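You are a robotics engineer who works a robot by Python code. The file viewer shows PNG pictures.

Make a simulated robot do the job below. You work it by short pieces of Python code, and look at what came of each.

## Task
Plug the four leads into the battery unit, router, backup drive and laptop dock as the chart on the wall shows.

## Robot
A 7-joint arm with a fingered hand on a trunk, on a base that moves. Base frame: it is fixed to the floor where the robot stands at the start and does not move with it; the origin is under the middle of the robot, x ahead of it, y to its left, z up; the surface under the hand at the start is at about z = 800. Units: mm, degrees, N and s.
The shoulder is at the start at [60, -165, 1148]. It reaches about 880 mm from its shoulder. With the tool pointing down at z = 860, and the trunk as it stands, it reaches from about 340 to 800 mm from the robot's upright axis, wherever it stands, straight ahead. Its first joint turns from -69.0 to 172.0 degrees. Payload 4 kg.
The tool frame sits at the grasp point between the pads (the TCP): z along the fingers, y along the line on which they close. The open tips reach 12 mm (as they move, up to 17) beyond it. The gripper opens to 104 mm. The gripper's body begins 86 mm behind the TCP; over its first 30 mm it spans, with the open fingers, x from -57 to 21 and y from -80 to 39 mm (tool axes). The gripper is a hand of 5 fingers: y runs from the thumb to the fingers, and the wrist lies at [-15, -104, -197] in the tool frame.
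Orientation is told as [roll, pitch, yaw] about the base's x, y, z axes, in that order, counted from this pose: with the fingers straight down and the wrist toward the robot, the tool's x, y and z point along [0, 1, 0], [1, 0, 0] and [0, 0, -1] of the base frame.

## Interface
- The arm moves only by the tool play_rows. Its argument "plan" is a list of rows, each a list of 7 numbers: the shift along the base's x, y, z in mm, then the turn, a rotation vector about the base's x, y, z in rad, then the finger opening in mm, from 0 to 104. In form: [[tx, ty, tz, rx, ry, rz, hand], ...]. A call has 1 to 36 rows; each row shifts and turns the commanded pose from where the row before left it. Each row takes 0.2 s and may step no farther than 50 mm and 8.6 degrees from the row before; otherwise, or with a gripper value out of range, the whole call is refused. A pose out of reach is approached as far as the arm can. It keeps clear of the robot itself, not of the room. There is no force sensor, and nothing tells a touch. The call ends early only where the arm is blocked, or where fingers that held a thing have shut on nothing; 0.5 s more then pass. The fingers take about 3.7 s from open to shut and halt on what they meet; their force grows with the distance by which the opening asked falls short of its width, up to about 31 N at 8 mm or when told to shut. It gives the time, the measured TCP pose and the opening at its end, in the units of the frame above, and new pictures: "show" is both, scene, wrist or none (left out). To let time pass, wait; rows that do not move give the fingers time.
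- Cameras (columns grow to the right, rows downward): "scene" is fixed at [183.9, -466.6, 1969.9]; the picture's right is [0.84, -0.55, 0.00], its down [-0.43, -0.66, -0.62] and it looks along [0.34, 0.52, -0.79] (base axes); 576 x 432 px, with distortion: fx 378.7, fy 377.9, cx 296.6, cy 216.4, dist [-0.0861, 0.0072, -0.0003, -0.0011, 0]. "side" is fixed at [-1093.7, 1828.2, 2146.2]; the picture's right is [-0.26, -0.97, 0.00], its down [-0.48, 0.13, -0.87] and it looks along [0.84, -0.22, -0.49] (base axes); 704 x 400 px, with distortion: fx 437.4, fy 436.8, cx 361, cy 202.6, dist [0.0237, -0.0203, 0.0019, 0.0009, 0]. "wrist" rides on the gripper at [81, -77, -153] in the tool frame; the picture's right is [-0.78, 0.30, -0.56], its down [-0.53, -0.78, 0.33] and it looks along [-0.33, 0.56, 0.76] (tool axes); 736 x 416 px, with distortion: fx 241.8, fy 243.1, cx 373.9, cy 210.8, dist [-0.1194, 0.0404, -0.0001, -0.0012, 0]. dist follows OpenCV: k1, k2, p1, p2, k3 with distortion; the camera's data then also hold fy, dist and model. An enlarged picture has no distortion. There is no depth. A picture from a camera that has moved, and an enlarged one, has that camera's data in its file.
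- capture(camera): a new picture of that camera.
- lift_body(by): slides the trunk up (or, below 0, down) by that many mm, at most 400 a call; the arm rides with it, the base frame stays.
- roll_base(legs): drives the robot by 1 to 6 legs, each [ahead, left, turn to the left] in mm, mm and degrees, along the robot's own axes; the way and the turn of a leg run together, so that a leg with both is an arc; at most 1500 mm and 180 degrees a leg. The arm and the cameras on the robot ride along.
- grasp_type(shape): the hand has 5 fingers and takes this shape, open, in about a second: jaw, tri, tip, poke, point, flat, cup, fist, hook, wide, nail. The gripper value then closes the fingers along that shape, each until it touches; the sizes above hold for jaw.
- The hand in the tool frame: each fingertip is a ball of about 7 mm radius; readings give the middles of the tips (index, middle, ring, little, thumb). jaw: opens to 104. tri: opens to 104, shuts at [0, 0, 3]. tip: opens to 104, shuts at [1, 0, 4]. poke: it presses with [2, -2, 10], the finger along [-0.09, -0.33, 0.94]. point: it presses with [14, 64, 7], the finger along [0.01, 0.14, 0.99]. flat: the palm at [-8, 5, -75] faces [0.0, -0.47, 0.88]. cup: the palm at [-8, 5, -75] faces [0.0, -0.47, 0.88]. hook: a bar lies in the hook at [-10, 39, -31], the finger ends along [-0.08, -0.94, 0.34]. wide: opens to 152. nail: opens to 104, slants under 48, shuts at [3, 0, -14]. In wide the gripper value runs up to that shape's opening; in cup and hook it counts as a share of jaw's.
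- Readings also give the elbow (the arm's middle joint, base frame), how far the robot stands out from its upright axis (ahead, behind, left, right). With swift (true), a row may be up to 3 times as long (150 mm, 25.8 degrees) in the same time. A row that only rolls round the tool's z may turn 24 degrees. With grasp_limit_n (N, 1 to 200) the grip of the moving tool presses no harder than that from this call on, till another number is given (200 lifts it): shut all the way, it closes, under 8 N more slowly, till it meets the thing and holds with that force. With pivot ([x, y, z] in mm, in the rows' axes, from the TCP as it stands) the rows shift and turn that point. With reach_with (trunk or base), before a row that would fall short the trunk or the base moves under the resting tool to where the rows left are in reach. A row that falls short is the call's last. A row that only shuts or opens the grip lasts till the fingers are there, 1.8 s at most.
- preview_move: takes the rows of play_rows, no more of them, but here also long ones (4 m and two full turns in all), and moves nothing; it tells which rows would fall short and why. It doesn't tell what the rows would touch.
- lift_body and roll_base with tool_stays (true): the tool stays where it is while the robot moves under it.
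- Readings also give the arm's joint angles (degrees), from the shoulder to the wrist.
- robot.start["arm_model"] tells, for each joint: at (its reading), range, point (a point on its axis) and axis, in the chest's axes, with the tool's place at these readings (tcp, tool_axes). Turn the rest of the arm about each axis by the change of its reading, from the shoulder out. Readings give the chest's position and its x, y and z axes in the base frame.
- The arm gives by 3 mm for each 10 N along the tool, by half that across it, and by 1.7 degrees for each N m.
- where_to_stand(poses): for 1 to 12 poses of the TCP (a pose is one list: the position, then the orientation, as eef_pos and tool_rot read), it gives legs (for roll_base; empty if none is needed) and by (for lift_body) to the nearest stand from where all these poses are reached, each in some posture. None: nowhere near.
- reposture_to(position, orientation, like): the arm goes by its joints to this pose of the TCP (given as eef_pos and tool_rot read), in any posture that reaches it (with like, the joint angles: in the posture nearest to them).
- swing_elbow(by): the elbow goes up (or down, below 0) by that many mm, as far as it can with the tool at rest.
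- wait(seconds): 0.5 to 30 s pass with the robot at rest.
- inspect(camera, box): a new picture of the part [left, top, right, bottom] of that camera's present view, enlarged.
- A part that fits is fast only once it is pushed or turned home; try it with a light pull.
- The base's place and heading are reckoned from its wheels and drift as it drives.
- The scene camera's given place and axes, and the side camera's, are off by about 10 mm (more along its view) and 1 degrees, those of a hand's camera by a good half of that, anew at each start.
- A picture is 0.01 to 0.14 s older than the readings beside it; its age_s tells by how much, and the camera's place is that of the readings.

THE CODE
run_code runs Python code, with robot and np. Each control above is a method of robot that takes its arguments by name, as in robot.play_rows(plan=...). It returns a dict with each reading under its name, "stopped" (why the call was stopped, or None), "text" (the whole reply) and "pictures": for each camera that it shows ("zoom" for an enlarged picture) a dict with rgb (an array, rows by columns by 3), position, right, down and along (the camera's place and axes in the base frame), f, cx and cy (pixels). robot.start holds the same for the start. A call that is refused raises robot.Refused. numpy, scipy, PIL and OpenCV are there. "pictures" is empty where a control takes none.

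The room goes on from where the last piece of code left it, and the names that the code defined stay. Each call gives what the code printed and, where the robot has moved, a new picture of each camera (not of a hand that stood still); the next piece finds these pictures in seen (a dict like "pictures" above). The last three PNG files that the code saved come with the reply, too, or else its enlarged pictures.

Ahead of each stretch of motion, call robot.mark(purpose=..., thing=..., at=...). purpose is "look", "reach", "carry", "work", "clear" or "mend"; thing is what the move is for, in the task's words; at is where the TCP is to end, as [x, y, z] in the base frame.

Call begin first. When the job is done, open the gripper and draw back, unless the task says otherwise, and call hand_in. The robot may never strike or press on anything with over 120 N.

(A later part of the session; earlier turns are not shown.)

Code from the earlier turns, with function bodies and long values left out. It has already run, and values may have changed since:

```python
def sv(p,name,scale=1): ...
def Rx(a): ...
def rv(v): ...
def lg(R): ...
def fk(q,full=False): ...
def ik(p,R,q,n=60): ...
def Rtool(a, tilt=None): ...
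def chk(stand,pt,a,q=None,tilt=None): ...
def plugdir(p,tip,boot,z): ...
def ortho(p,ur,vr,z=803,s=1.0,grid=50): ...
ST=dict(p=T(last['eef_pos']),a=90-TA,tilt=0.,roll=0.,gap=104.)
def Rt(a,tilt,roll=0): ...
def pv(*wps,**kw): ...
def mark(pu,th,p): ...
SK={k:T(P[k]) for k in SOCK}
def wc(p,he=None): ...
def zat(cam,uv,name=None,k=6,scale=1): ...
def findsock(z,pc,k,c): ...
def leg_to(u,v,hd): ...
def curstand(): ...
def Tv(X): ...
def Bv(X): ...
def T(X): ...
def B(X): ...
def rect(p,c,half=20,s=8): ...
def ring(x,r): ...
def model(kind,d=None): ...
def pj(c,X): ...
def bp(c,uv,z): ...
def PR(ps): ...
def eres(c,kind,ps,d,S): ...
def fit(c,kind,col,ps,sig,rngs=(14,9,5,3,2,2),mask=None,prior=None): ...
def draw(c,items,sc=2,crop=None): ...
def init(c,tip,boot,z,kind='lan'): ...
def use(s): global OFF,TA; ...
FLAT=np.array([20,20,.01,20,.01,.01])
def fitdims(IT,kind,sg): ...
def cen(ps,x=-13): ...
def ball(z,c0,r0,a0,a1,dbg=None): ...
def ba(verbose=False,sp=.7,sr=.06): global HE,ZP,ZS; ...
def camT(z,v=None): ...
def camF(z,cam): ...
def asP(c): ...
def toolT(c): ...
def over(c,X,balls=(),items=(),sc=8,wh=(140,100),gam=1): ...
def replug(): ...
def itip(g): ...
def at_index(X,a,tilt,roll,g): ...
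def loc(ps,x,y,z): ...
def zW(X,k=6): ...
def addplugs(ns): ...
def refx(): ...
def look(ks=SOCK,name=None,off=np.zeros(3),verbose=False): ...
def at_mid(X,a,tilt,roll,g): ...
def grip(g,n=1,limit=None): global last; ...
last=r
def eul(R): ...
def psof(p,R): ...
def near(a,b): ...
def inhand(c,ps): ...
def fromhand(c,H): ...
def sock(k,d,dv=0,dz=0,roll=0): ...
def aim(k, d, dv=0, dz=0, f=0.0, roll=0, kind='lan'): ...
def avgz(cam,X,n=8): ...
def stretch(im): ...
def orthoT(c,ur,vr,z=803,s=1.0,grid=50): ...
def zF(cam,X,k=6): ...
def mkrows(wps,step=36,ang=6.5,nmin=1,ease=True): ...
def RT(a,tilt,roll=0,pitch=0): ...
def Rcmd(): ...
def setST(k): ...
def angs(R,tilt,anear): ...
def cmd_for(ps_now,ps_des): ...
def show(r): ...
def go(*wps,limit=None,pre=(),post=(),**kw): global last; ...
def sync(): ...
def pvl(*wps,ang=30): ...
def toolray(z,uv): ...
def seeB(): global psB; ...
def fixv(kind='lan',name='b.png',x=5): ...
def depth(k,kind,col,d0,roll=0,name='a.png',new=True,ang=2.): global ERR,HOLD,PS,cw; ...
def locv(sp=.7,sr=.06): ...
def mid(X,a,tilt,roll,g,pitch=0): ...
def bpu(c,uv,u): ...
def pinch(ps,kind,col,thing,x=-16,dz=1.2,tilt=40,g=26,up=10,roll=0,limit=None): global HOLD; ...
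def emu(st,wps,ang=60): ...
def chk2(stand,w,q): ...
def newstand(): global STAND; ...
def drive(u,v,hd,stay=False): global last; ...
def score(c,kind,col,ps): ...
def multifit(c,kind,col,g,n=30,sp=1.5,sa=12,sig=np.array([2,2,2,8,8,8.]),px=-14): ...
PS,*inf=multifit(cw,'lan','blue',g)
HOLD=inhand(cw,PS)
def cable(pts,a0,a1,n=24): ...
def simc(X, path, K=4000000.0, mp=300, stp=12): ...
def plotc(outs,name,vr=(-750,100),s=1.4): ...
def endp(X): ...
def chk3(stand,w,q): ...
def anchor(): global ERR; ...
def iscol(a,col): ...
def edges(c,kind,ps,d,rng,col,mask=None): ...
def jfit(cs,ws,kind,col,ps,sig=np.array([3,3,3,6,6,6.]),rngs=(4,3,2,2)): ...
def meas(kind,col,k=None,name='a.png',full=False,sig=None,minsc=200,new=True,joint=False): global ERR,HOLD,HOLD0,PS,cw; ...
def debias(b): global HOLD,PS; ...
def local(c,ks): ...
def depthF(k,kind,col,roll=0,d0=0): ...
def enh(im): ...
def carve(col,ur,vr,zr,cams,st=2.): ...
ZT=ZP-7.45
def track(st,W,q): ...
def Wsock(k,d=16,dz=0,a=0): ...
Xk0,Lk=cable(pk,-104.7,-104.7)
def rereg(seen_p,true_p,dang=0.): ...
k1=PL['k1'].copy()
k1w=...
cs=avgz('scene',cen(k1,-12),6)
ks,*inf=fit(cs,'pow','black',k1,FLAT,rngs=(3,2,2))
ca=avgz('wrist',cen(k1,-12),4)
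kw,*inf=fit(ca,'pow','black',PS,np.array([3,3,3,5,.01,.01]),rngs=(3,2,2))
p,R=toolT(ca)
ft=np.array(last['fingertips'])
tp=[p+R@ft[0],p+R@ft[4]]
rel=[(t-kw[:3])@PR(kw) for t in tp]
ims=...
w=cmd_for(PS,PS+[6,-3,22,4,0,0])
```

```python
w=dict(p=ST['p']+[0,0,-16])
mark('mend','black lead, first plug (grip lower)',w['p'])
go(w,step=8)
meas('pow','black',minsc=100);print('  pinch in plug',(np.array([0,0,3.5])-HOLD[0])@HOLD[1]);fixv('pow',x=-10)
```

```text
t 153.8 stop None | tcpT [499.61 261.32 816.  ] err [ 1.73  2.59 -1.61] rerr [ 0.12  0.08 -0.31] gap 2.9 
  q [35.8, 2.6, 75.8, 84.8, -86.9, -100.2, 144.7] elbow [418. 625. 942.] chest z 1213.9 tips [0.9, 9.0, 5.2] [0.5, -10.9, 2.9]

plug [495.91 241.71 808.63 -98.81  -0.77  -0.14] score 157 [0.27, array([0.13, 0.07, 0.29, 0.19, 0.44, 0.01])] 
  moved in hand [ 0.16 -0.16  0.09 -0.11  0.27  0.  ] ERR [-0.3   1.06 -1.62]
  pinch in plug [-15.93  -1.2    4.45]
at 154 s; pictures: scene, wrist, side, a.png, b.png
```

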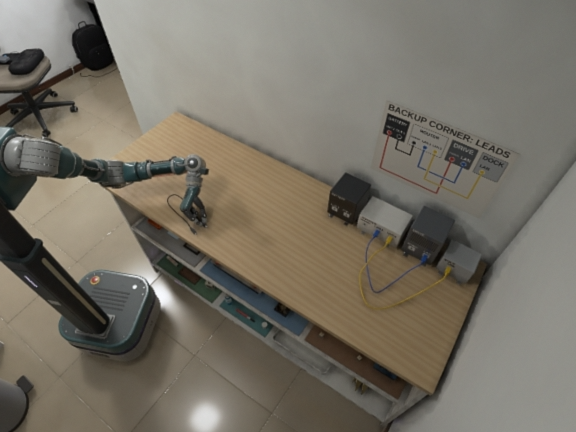

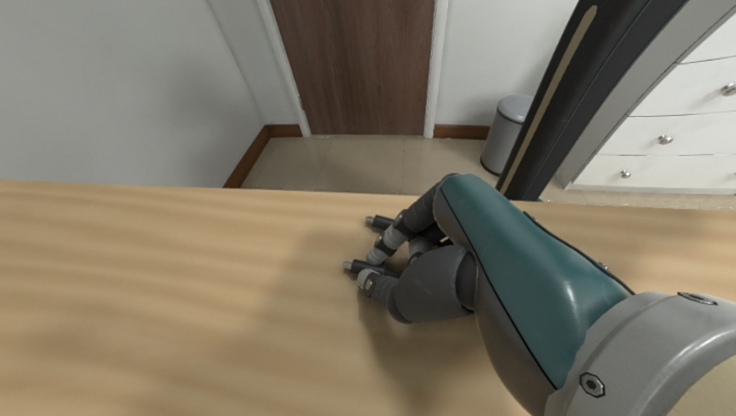

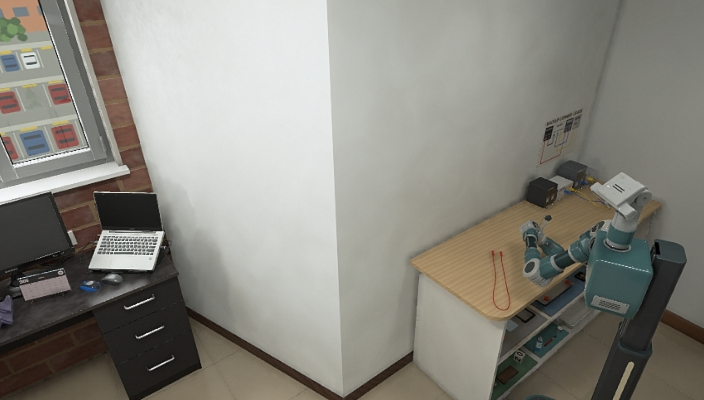

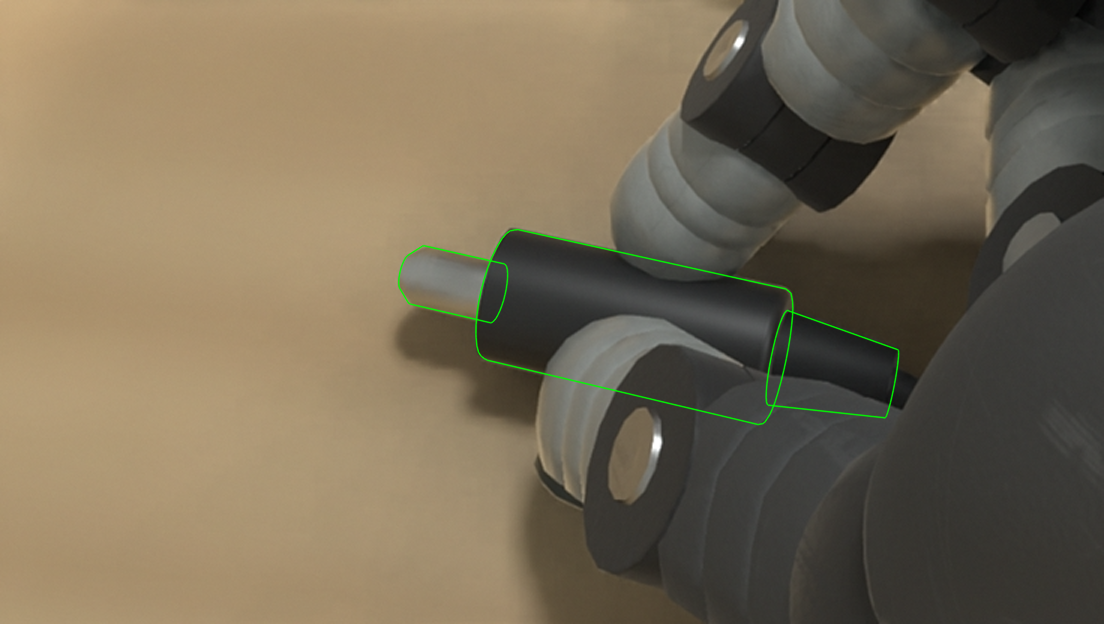

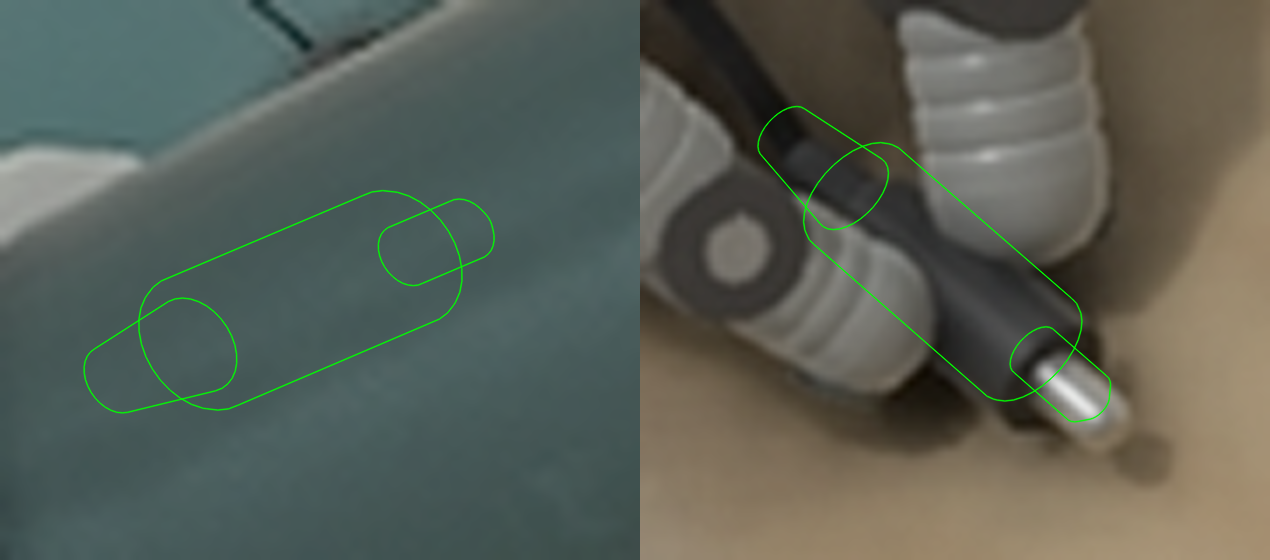

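```python
p0=ST['p'].copy()
mark('mend','black lead, first plug (grip lower)',p0+[0,0,-9.8])
go(dict(p=p0+[0,0,-3]),step=5,post=[18])
go(dict(p=p0+[0,0,-9.8]),step=4)
cw=camT(zW(cen(PS,-10)));p,R=toolT(cw);ERR=p-ST['p'];print('ERR',ERR)
g=PS.copy();g[2]=ZT+6;g[4]=0
k1w,*inf=fit(cw,'pow','black',g,FLAT,rngs=(28,20,12,8,5,3,2,2));print(k1w,inf)
kf,*inf=fit(cw,'pow','black',k1w,np.array([3,3,3,5,.01,.01]),rngs=(3,2,2));print(kf,inf)
ft=np.array(last['fingertips']);print([(p+R@t-kf[:3])@PR(kf) for t in ft[[0,4]]],ft)
sv(draw(cw,[('pow',kf)],1.5),'a.png');PS=kf;fixv('pow',x=-10)
```

```text
t 155.4 stop None | tcpT [497.25 260.97 813.2 ] err [-0.63  2.24 -1.41] rerr [ 0.12  0.08 -0.31] gap 18.9 
  q [35.7, 2.6, 76.0, 84.4, -86.7, -100.0, 145.1] elbow [417. 621. 938.] chest z 1213.9 tips [0.0, 15.3, 4.2] [-0.7, -17.5, 3.0]
t 156.3 stop None | tcpT [498.35 261.68 812.3 ] err [0.47 2.95 4.49] rerr [-0.47  0.19 -0.41] gap 19.8 
  q [35.6, 2.7, 76.1, 83.8, -86.6, -99.8, 145.9] elbow [415. 624. 939.] chest z 1214.4 tips [0.3, 15.6, 3.9] [2.6, -16.6, 2.5]
ERR [-1.2   0.84  4.65]
[495.23 240.85 807.13 -98.8   -0.    -0.14] [249, 0.25, array([0.01, 0.02, 0.01, 0.03, 0.01, 0.01])]
[495.17 240.82 806.98 -98.8   -0.    -0.14] [248, 0.26, array([0.08, 0.04, 0.16, 0.03, 0.01, 0.01])]
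[array([-16.44, -17.04,   2.66]), array([-14.71,  15.11,   5.31])] [[  0.3  15.6   3.9]
 [ -8.9  -4.5 -47.5]
 [-25.2  -7.3 -54.4]
 [-36.   -8.  -61.5]
 [  2.6 -16.6   2.5]]
at 156 s; pictures: scene, wrist, side, a.png, b.png
```

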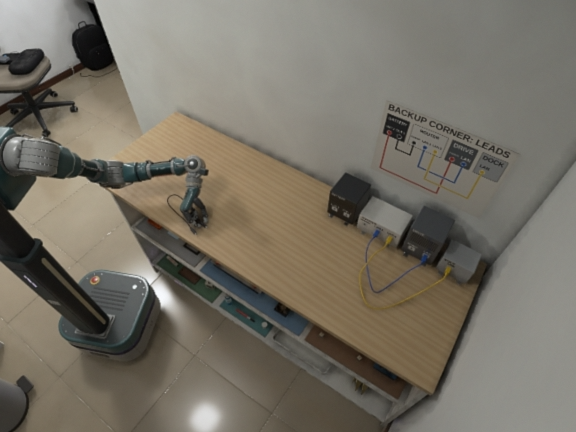

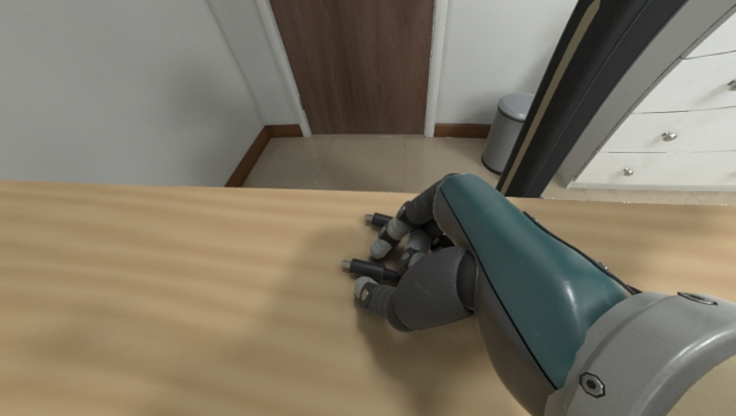

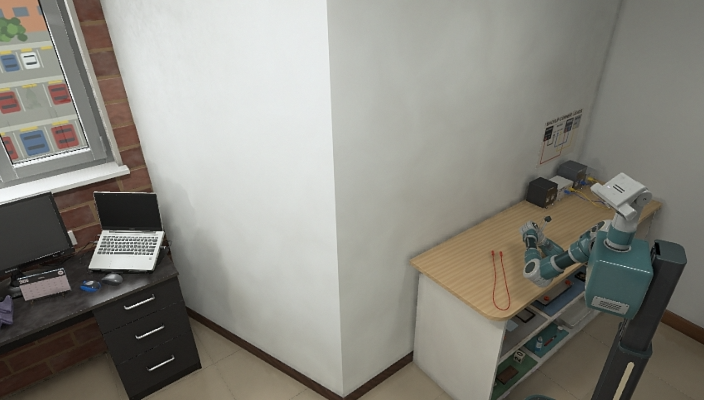

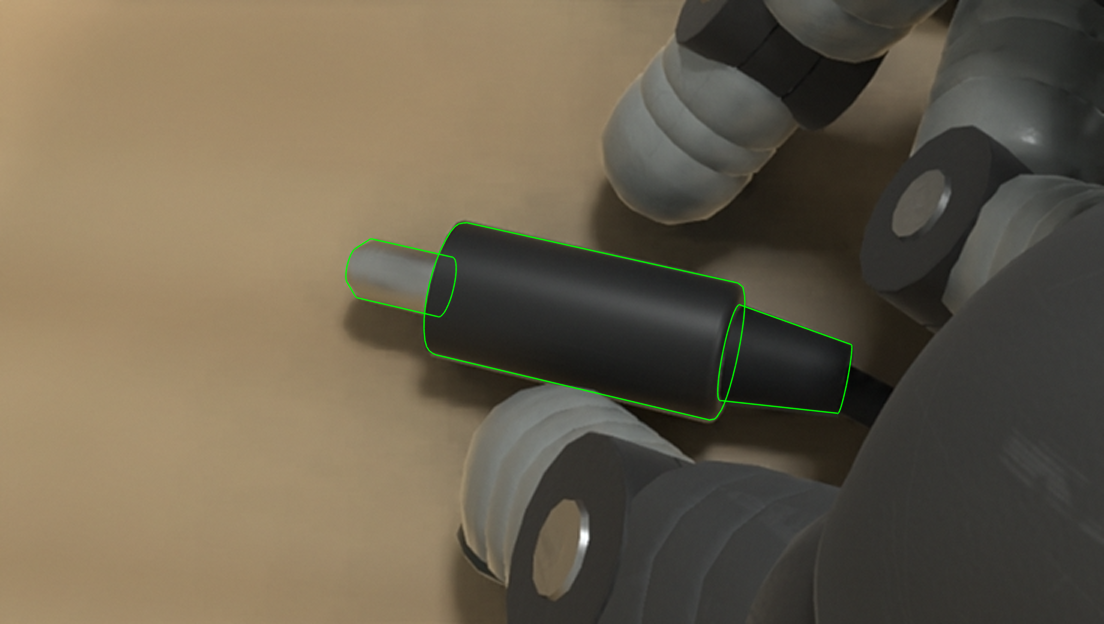

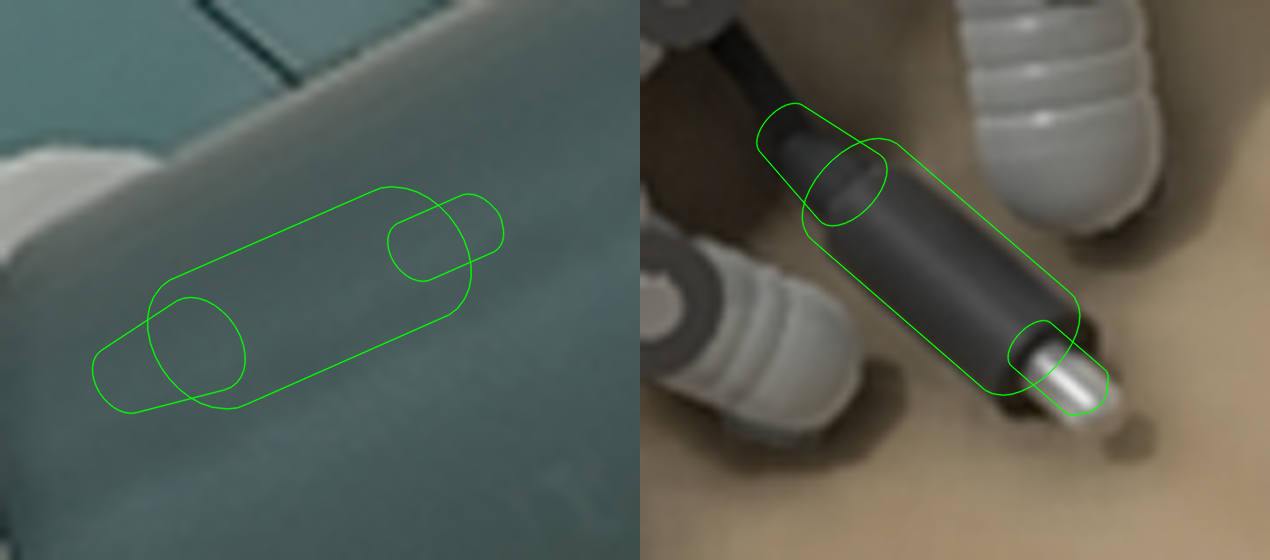

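```python
X=loc(PS,-25,-25,5)
cs=avgz('scene',X,6);cd=avgz('side',X,6)
sv(np.hstack([over(cs,X,sc=5,wh=(190,170),gam=.7),over(cd,X,sc=4,wh=(200,213),gam=.7)[:850]]),'a.png')
ca=avgz('wrist',loc(PS,-25,-35,0),4);sv(over(ca,X,sc=2,wh=(736,416),gam=.7),'b.png')
```

```text
at 156 s; pictures: a.png, b.png
```

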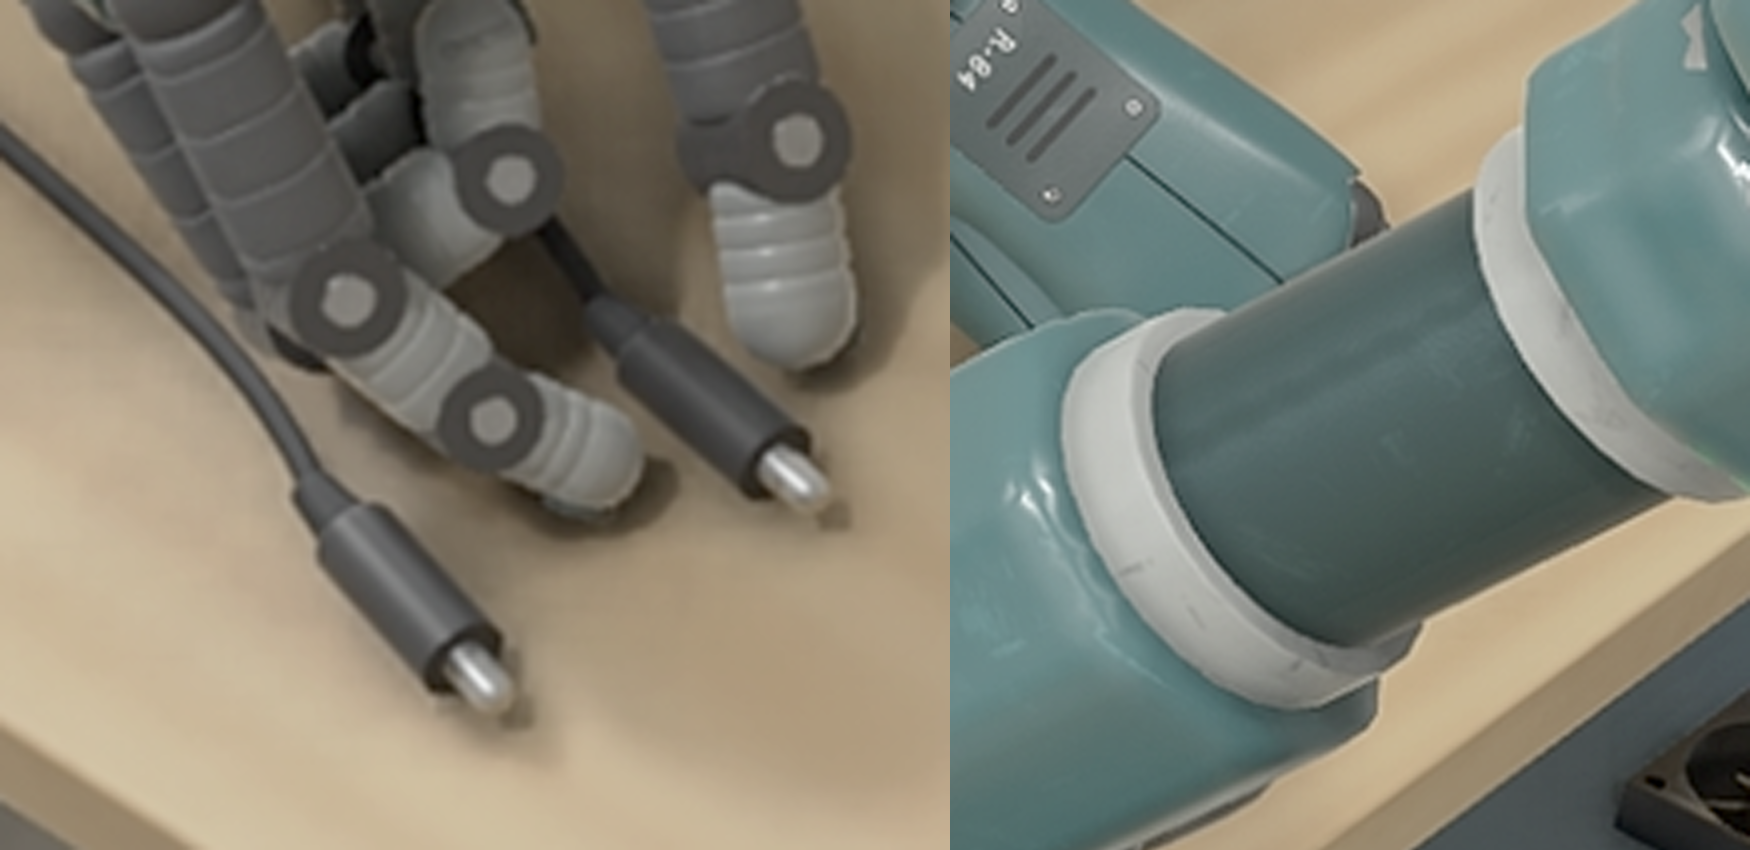

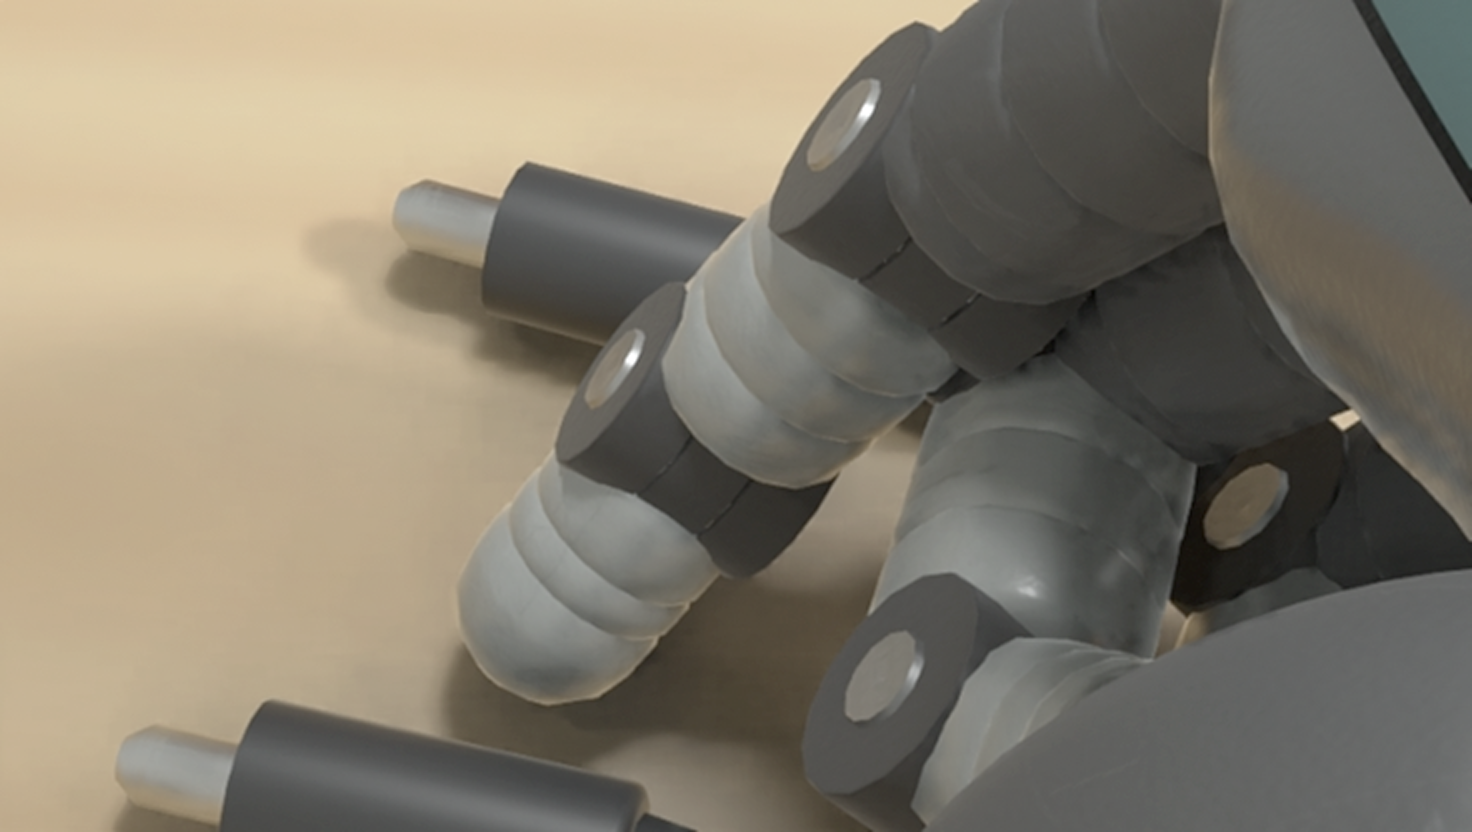

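```python
HOLD=inhand(cw,PS)
d=PR(PS)@np.array([-1.0,0.6,0.8])
go(dict(p=ST['p']+d),post=[0,0],limit=18)
meas('pow','black',minsc=100);print('  pinch in plug',(np.array([0,0,3.5])-HOLD[0])@HOLD[1]);fixv('pow',x=-10);print(last['fingertips'])
```

```text
t 158.2 stop None | tcpT [498.13 261.45 812.4 ] err [-0.5   1.83  3.8 ] rerr [-0.69  0.12 -0.21] gap 5.4 
  q [35.5, 2.5, 75.9, 83.9, -86.8, -99.7, 146.0] elbow [415. 624. 939.] chest z 1212.6 tips [1.1, 9.8, 4.0] [1.4, -9.6, 2.5]

plug [ 495.09  242.7   807.94 -100.3    -0.78   -0.17] score 159 [0.27, array([0.12, 0.07, 0.25, 0.18, 0.42, 0.01])] 
  moved in hand [-1.14  1.43  1.05 -1.59 -0.96  0.  ] ERR [-0.91  0.42  3.71]
  pinch in plug [-15.28  -0.51   1.5 ]
[[1.1, 9.8, 4.0], [-9.3, -3.9, -53.8], [-23.7, -6.5, -61.9], [-36.0, -7.8, -67.6], [1.4, -9.6, 2.5]]
at 158 s; pictures: scene, wrist, side, a.png, b.png
```

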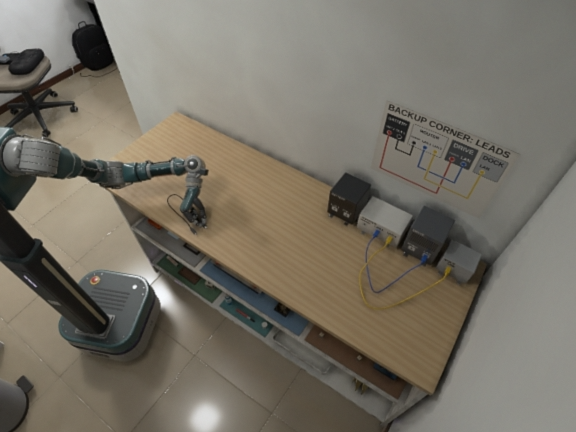

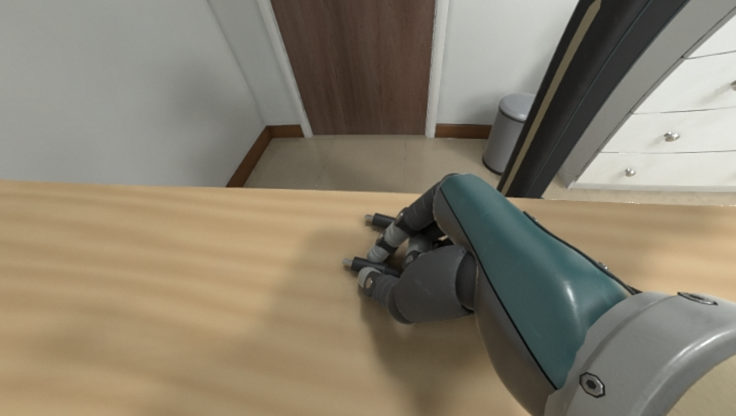

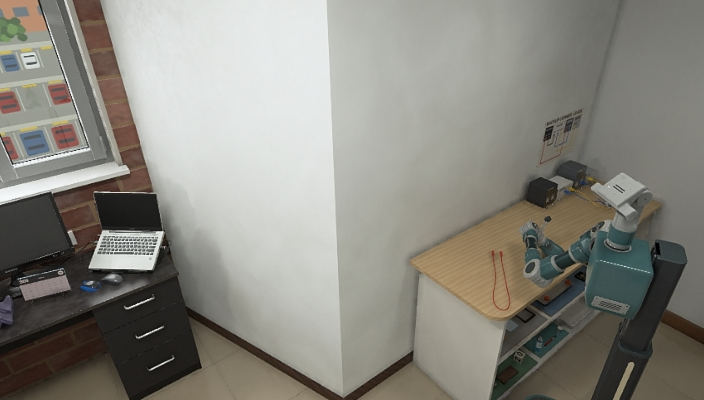

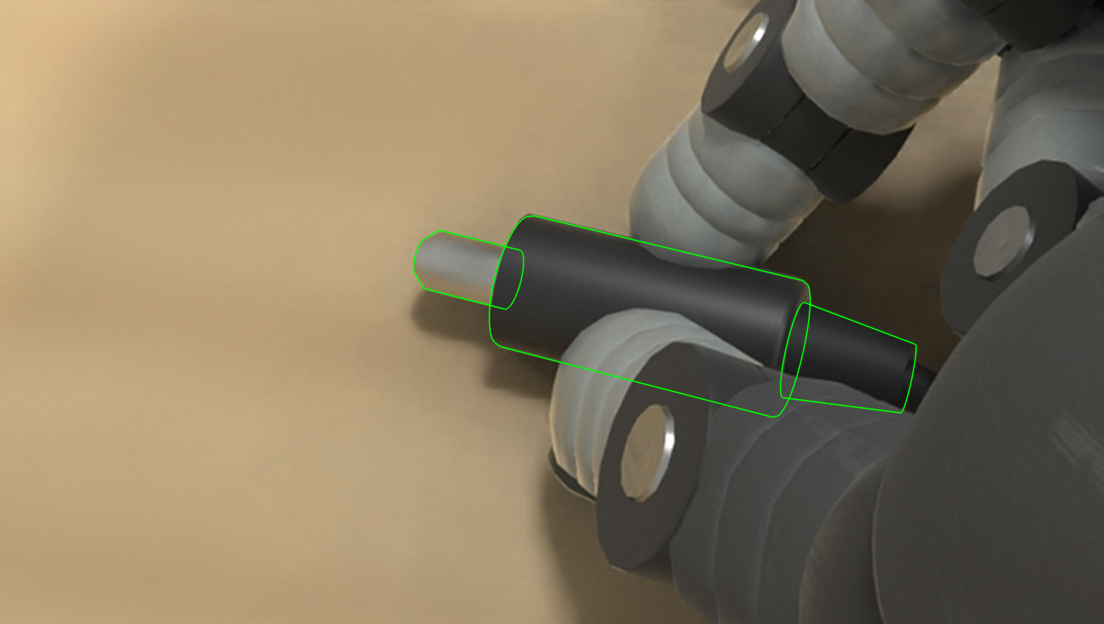

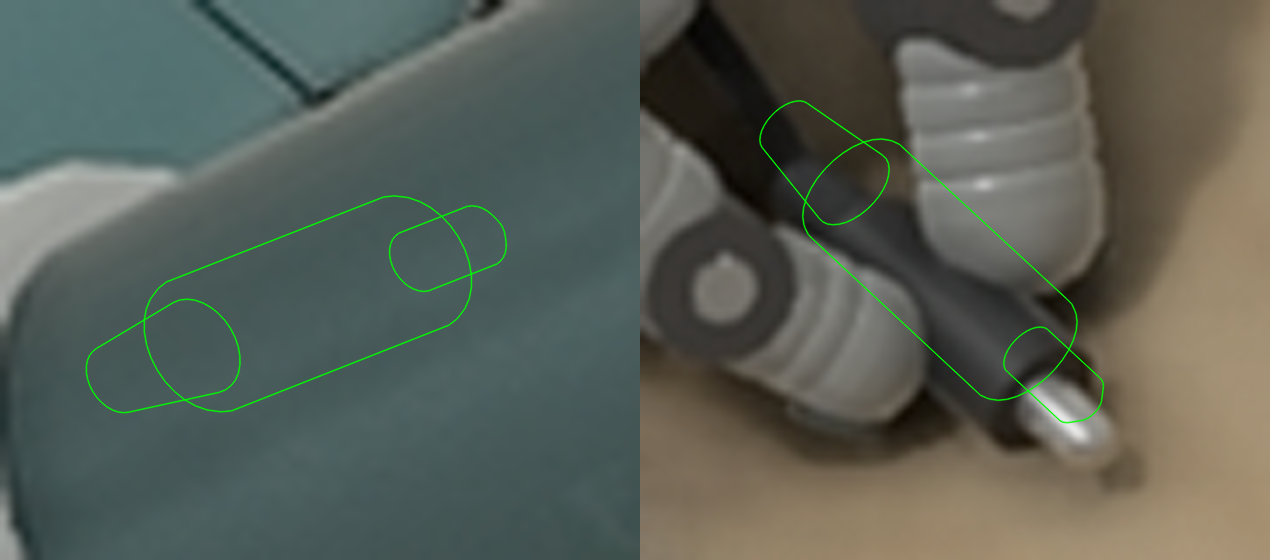

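```python
ERRp=ERR.copy()
PSs=[[499,241,830,-98,0,0],[545,220,868,-78,0,0],[670,185,878,-25,0,0]]
W=[cmd_for(PS,np.array(p,float)) for p in PSs]
for w in W: w['p']=w['p']+ERRp-np.array([-.3,.8,-1.6])
o=simc(Xk0,[(488,243,-104.7),(545,220,-78),(670,185,-25),(670,100,-25),(670,20,-25),(670,-60,-25),(670,-265,-25),(819,-267,0)],K=7e5,mp=250);print(endp(o[-1]),[round(x[:,0].min()) for x in o])
if pvl(*W):
    mark('carry','black lead plug to router POWER',W[-1]['p'])
    go(*W,step=26,ang=7)
    meas('pow','black',minsc=100);print('  pinch in plug',(np.array([0,0,3.5])-HOLD[0])@HOLD[1])
    sv(orthoT(zF('scene',[580,250,810],k=3),(380,840),(-50,550),z=805,s=2),'b.png')
```

```text
[523.  72. 119.] [449, 449, 448, 434, 421, 423, 497, 523]
4 every row is in reach

t 161.4 stop stopped in row 14: the held thing left the tool; the commanded pose is now the measured one | tcpT [656.46 192.88 881.3 ] err [ 2.32  1.72 -2.43] rerr [ 0.15  0.24 -0.3 ] gap 0.0 
  q [23.6, 7.4, 67.4, 99.6, -41.8, -65.8, 79.4] elbow [374. 574. 910.] chest z 1213.0 tips [2.5, 4.7, 3.1] [0.5, -5.8, 2.8]
t: 161.4
eef_pos: [533.2, 436.4, 881.3]
tool_rot: [40.5, 0.2, -90.6]
finger_gap: 0.0
shape: tip
fingertips: [[2.5, 4.7, 3.1], [-8.1, -3.8, -47.9], [-24.7, -6.9, -56.0], [-36.1, -8.8, -62.0], [0.5, -5.8, 2.8]]
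joint angles: [23.6, 7.4, 67.4, 99.6, -41.8, -65.8, 79.4]
elbow: [117.8, 666.0, 910.0]
joints allow a turn about the tool's z of: [270.0, -360.0]
trunk travel left (down, up): [-708.0, 202.0]
robot x, y, heading: [-185.5, 658.8, 49.8]
stands out: [338.0, 240.0, 240.0, 708.0]
chest position: [-182.3, 655.9, 1213.0]
chest axes: [[0.646, 0.7633, -0.0014], [-0.7633, 0.646, 0.0033], [0.0034, -0.001, 1.0]]
stopped in row 14: the held thing left the tool; the commanded pose is now the measured one
Traceback (most recent call last):
  File "code117", line 8, in <module>
    go(*W,step=26,ang=7)
    ~~^^^^^^^^^^^^^^^^^^
  File "code42", line 46, in go
    if r['stopped'] or 'short' in r['text']: print(r['text']);raise RuntimeError('move ended early')
                                                              ^^^^^^^^^^^^^^^^^^^^^^^^^^^^^^^^^^^^^^
RuntimeError: move ended early
at 161 s; pictures: scene, wrist, side
```

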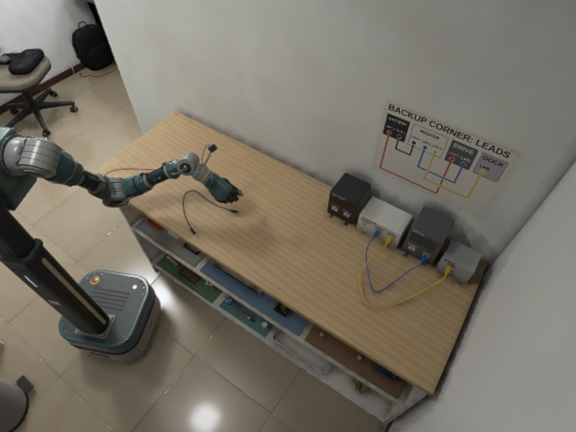

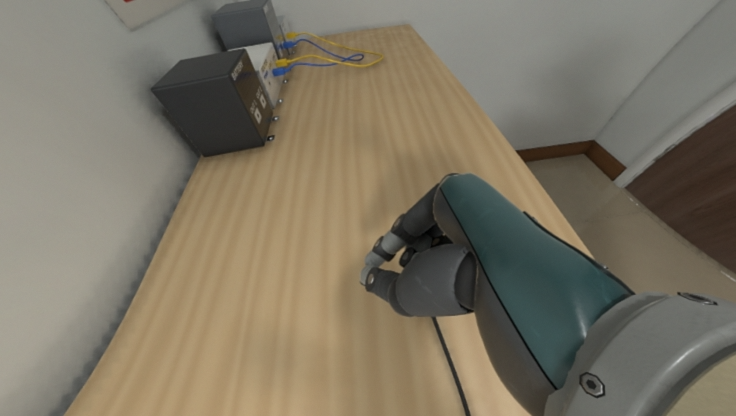

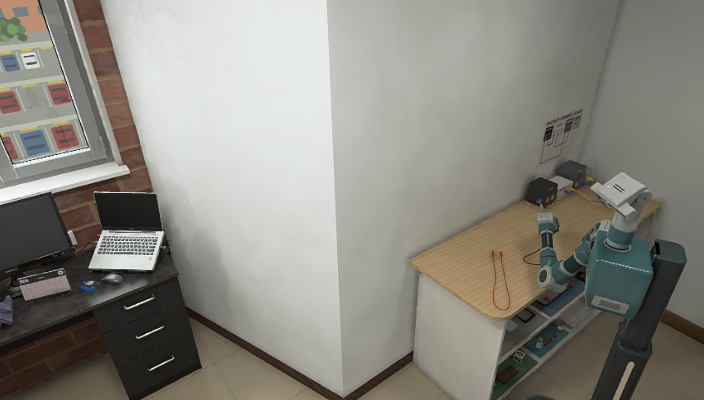

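```python
anchor()
sv(orthoT(zF('scene',[560,260,810],k=3),(380,840),(-50,550),z=805,s=2),'a.png')
X=ST['p']+[-10,0,10]
sv(np.hstack([over(avgz('scene',X,4),X,sc=4,wh=(230,220),gam=.8),over(avgz('side',X,4),X,sc=4,wh=(200,220),gam=.8)]),'b.png')
print({k:v for k,v in robot.start.items() if k not in('pictures','text','arm_model')})
```

```text
anchor [ 1.79  0.05 -2.48] [ 0.17  0.28 -0.22]
{'stopped': None, 't': 0.0, 'eef_pos': [538.1, -151.6, 1094.1], 'tool_rot': [0.1, 0.1, 0.0], 'finger_gap': 103.4, 'shape': 'jaw', 'fingertips': [[5.7, 58.0, 3.1], [-11.2, 59.2, 4.0], [-28.2, 59.6, 0.1], [-43.0, 56.6, -19.5], [0.1, -58.7, 2.1]], 'joint angles': [67.6, 35.8, -31.5, 113.0, 50.2, -115.5, 43.2], 'elbow': [330.8, -356.4, 1054.7], 'trunk travel left (down, up)': [-643.0, 267.0], 'robot x, y, heading': [-2.0, 0.6, 0.1], 'stands out': [614.0, 240.0, 240.0, 436.0], 'chest position': [2.8, -3.2, 1146.7], 'chest axes': [[1.0, 0.0, -0.0027], [0.0, 1.0, 0.0025], [0.0027, -0.0025, 1.0]]}
at 161 s; pictures: a.png, b.png
```

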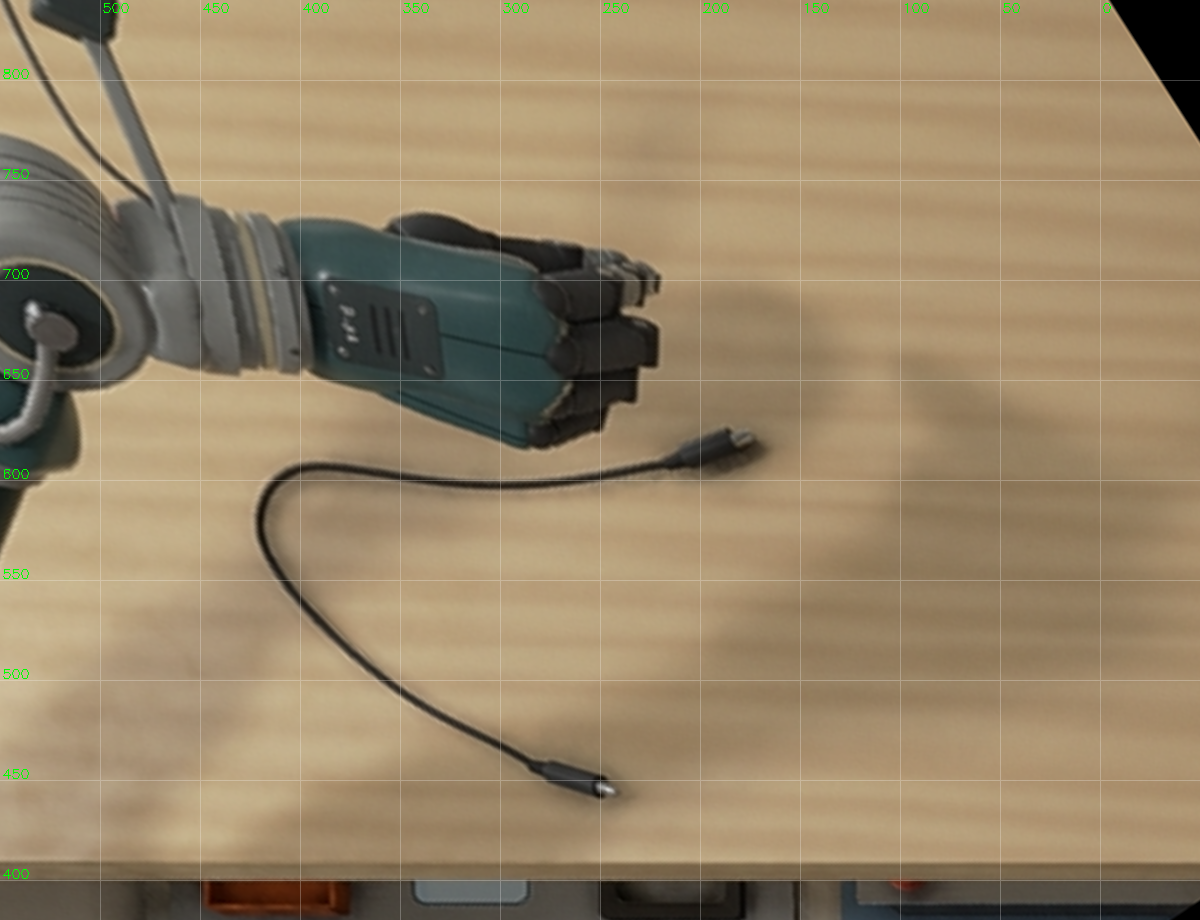

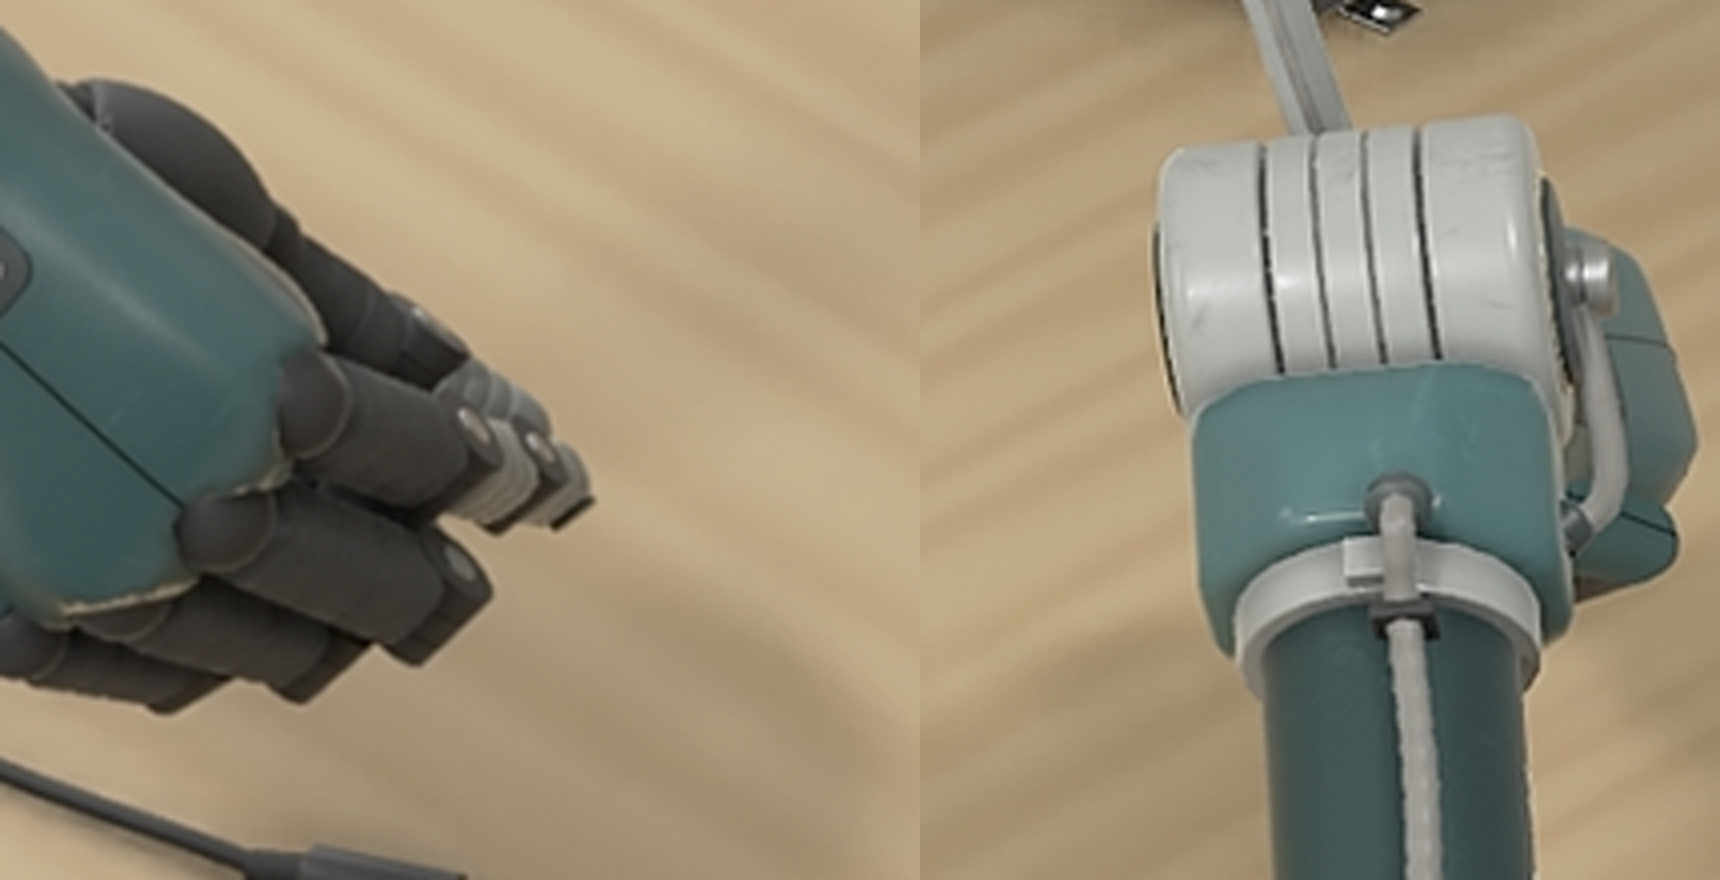

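```python
cs=avgz('scene',np.array([617,195,807.]),4)
k1,*inf=fit(cs,'pow','black',np.array([619,185,ZT+6,-73,0,0.]),FLAT,rngs=(6,4,3,2,2));print(k1,inf[:2])
PIN=np.array([3,0,-14.])
def midn(X,a,tilt,roll,g,pitch=0): return dict(p=np.array(X,float)-RT(a,tilt,roll,pitch)@PIN-ERR,a=a,tilt=tilt,roll=roll,gap=g,pitch=pitch)
G=loc(k1,-17,0,1);q=np.array(last['joint angles']);cur=curstand()
Wp=[midn(G+[0,0,40],k1[3],4,0,24),midn(G,k1[3],4,0,24)]
pvl(*Wp)
for dz in (0,80,160):
    print(dz,*track((cur[0],cur[1],cur[2],cur[3]+dz),Wp,q))
    for v in (150,250,350):
        for k in ('rpow','out2'):
            print('   ',v,k,*track((95,v,25,cur[3]+dz),[midn(SK[k]+[-50,0,10],0,4,0,0),midn(SK[k]+[-10,0,0],0,4,0,0)],q))
```

```text
[618.49 181.81 807.13 -70.25   0.    -0.  ] [44, 0.27]
3 every row is in reach

0 [ 57.13  28.34  95.48  49.07 -97.91 -87.07 109.69] [27. 28.] [ 512.07  512.79 1055.73]
    150 rpow [ 51.81  22.33  60.25  46.33 -65.04 -70.12  63.7 ] [39. 26.] [ 502.07    0.11 1031.97]
    150 out2 [ 52.75  11.28  61.28  55.23 -71.1  -72.7   65.13] [30. 34.] [ 494.55   64.45 1022.34]
    250 rpow [ 56.87  44.57  46.21  14.05 -54.36 -61.62  73.1 ] [26. -6.] [ 503.77  -13.28 1099.43]
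    250 out2 [ 51.47  26.12  58.78  42.5  -62.52 -69.41  64.18] [40. 23.] [ 502.47   78.46 1037.18]
    350 rpow [ 58.67  56.59   5.45   2.   -10.55 -53.18  67.28] [-35. -69.] [ 488.93   40.21 1135.14]
    350 out2 [ 61.99  51.01  30.1    2.   -43.37 -56.58  77.09] [ 20. -28.] [ 502.1    62.09 1133.17]
80 [ 45.42  34.88  91.26  27.73 -84.56 -86.29 123.83] [21.  8.] [ 478.58  461.67 1106.48]
    150 rpow [ 47.56  29.01  51.7   27.2  -58.57 -63.28  79.03] [31.  7.] [ 492.67  -41.13 1108.19]
    150 out2 [ 46.37  16.86  54.19  40.78 -63.49 -68.52  78.19] [33. 21.] [ 481.82   24.87 1081.63]
    250 rpow [ 52.16  46.9   39.26   2.   -47.4  -51.63  82.47] [  8. -51.] [ 492.45  -27.45 1170.05]
    250 out2 [ 49.61  34.11  49.13  18.77 -57.66 -60.5   81.59] [28. -1.] [ 497.78   34.21 1127.65]
    350 rpow [ 46.38  54.45  22.43   2.   -16.92 -46.91  69.91] [ -68. -100.] [ 471.56   36.18 1175.9 ]
    350 out2 [ 41.42  43.27  44.27  19.19 -38.16 -56.85  72.82] [ -8. -48.] [ 470.99   77.52 1125.59]
160 [ 37.03  43.73  76.82   2.   -64.35 -79.31 139.99] [-28. -49.] [ 452.62  407.14 1191.88]
    150 rpow [ 48.34  36.6   47.62   2.   -62.15 -51.28  96.4 ] [  8. -53.] [ 493.4   -80.42 1209.08]
    150 out2 [ 51.68  29.95  45.87   2.   -67.42 -56.   103.39] [ 21. -30.] [ 504.96  -39.26 1207.31]
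    250 rpow [ 42.19  44.73  52.71   2.   -54.46 -45.55  86.07] [-52. -98.] [ 470.    -31.03 1212.04]
    250 out2 [ 40.37  31.41  53.64  20.4  -55.62 -54.52  84.14] [  0. -45.] [ 470.19   34.72 1167.49]
    350 rpow [ 34.17  51.93  57.75   2.   -42.76 -40.71  74.35] [-114. -154.] [ 441.2    25.17 1218.07]
    350 out2 [ 40.56  46.41  53.92   2.   -52.26 -44.38  83.57] [ -65. -110.] [ 463.87   58.56 1213.02]
at 161 s; pictures: scene, wrist, side, 1196_zoom.png, 1197_zoom.png, 1198_zoom.png
```

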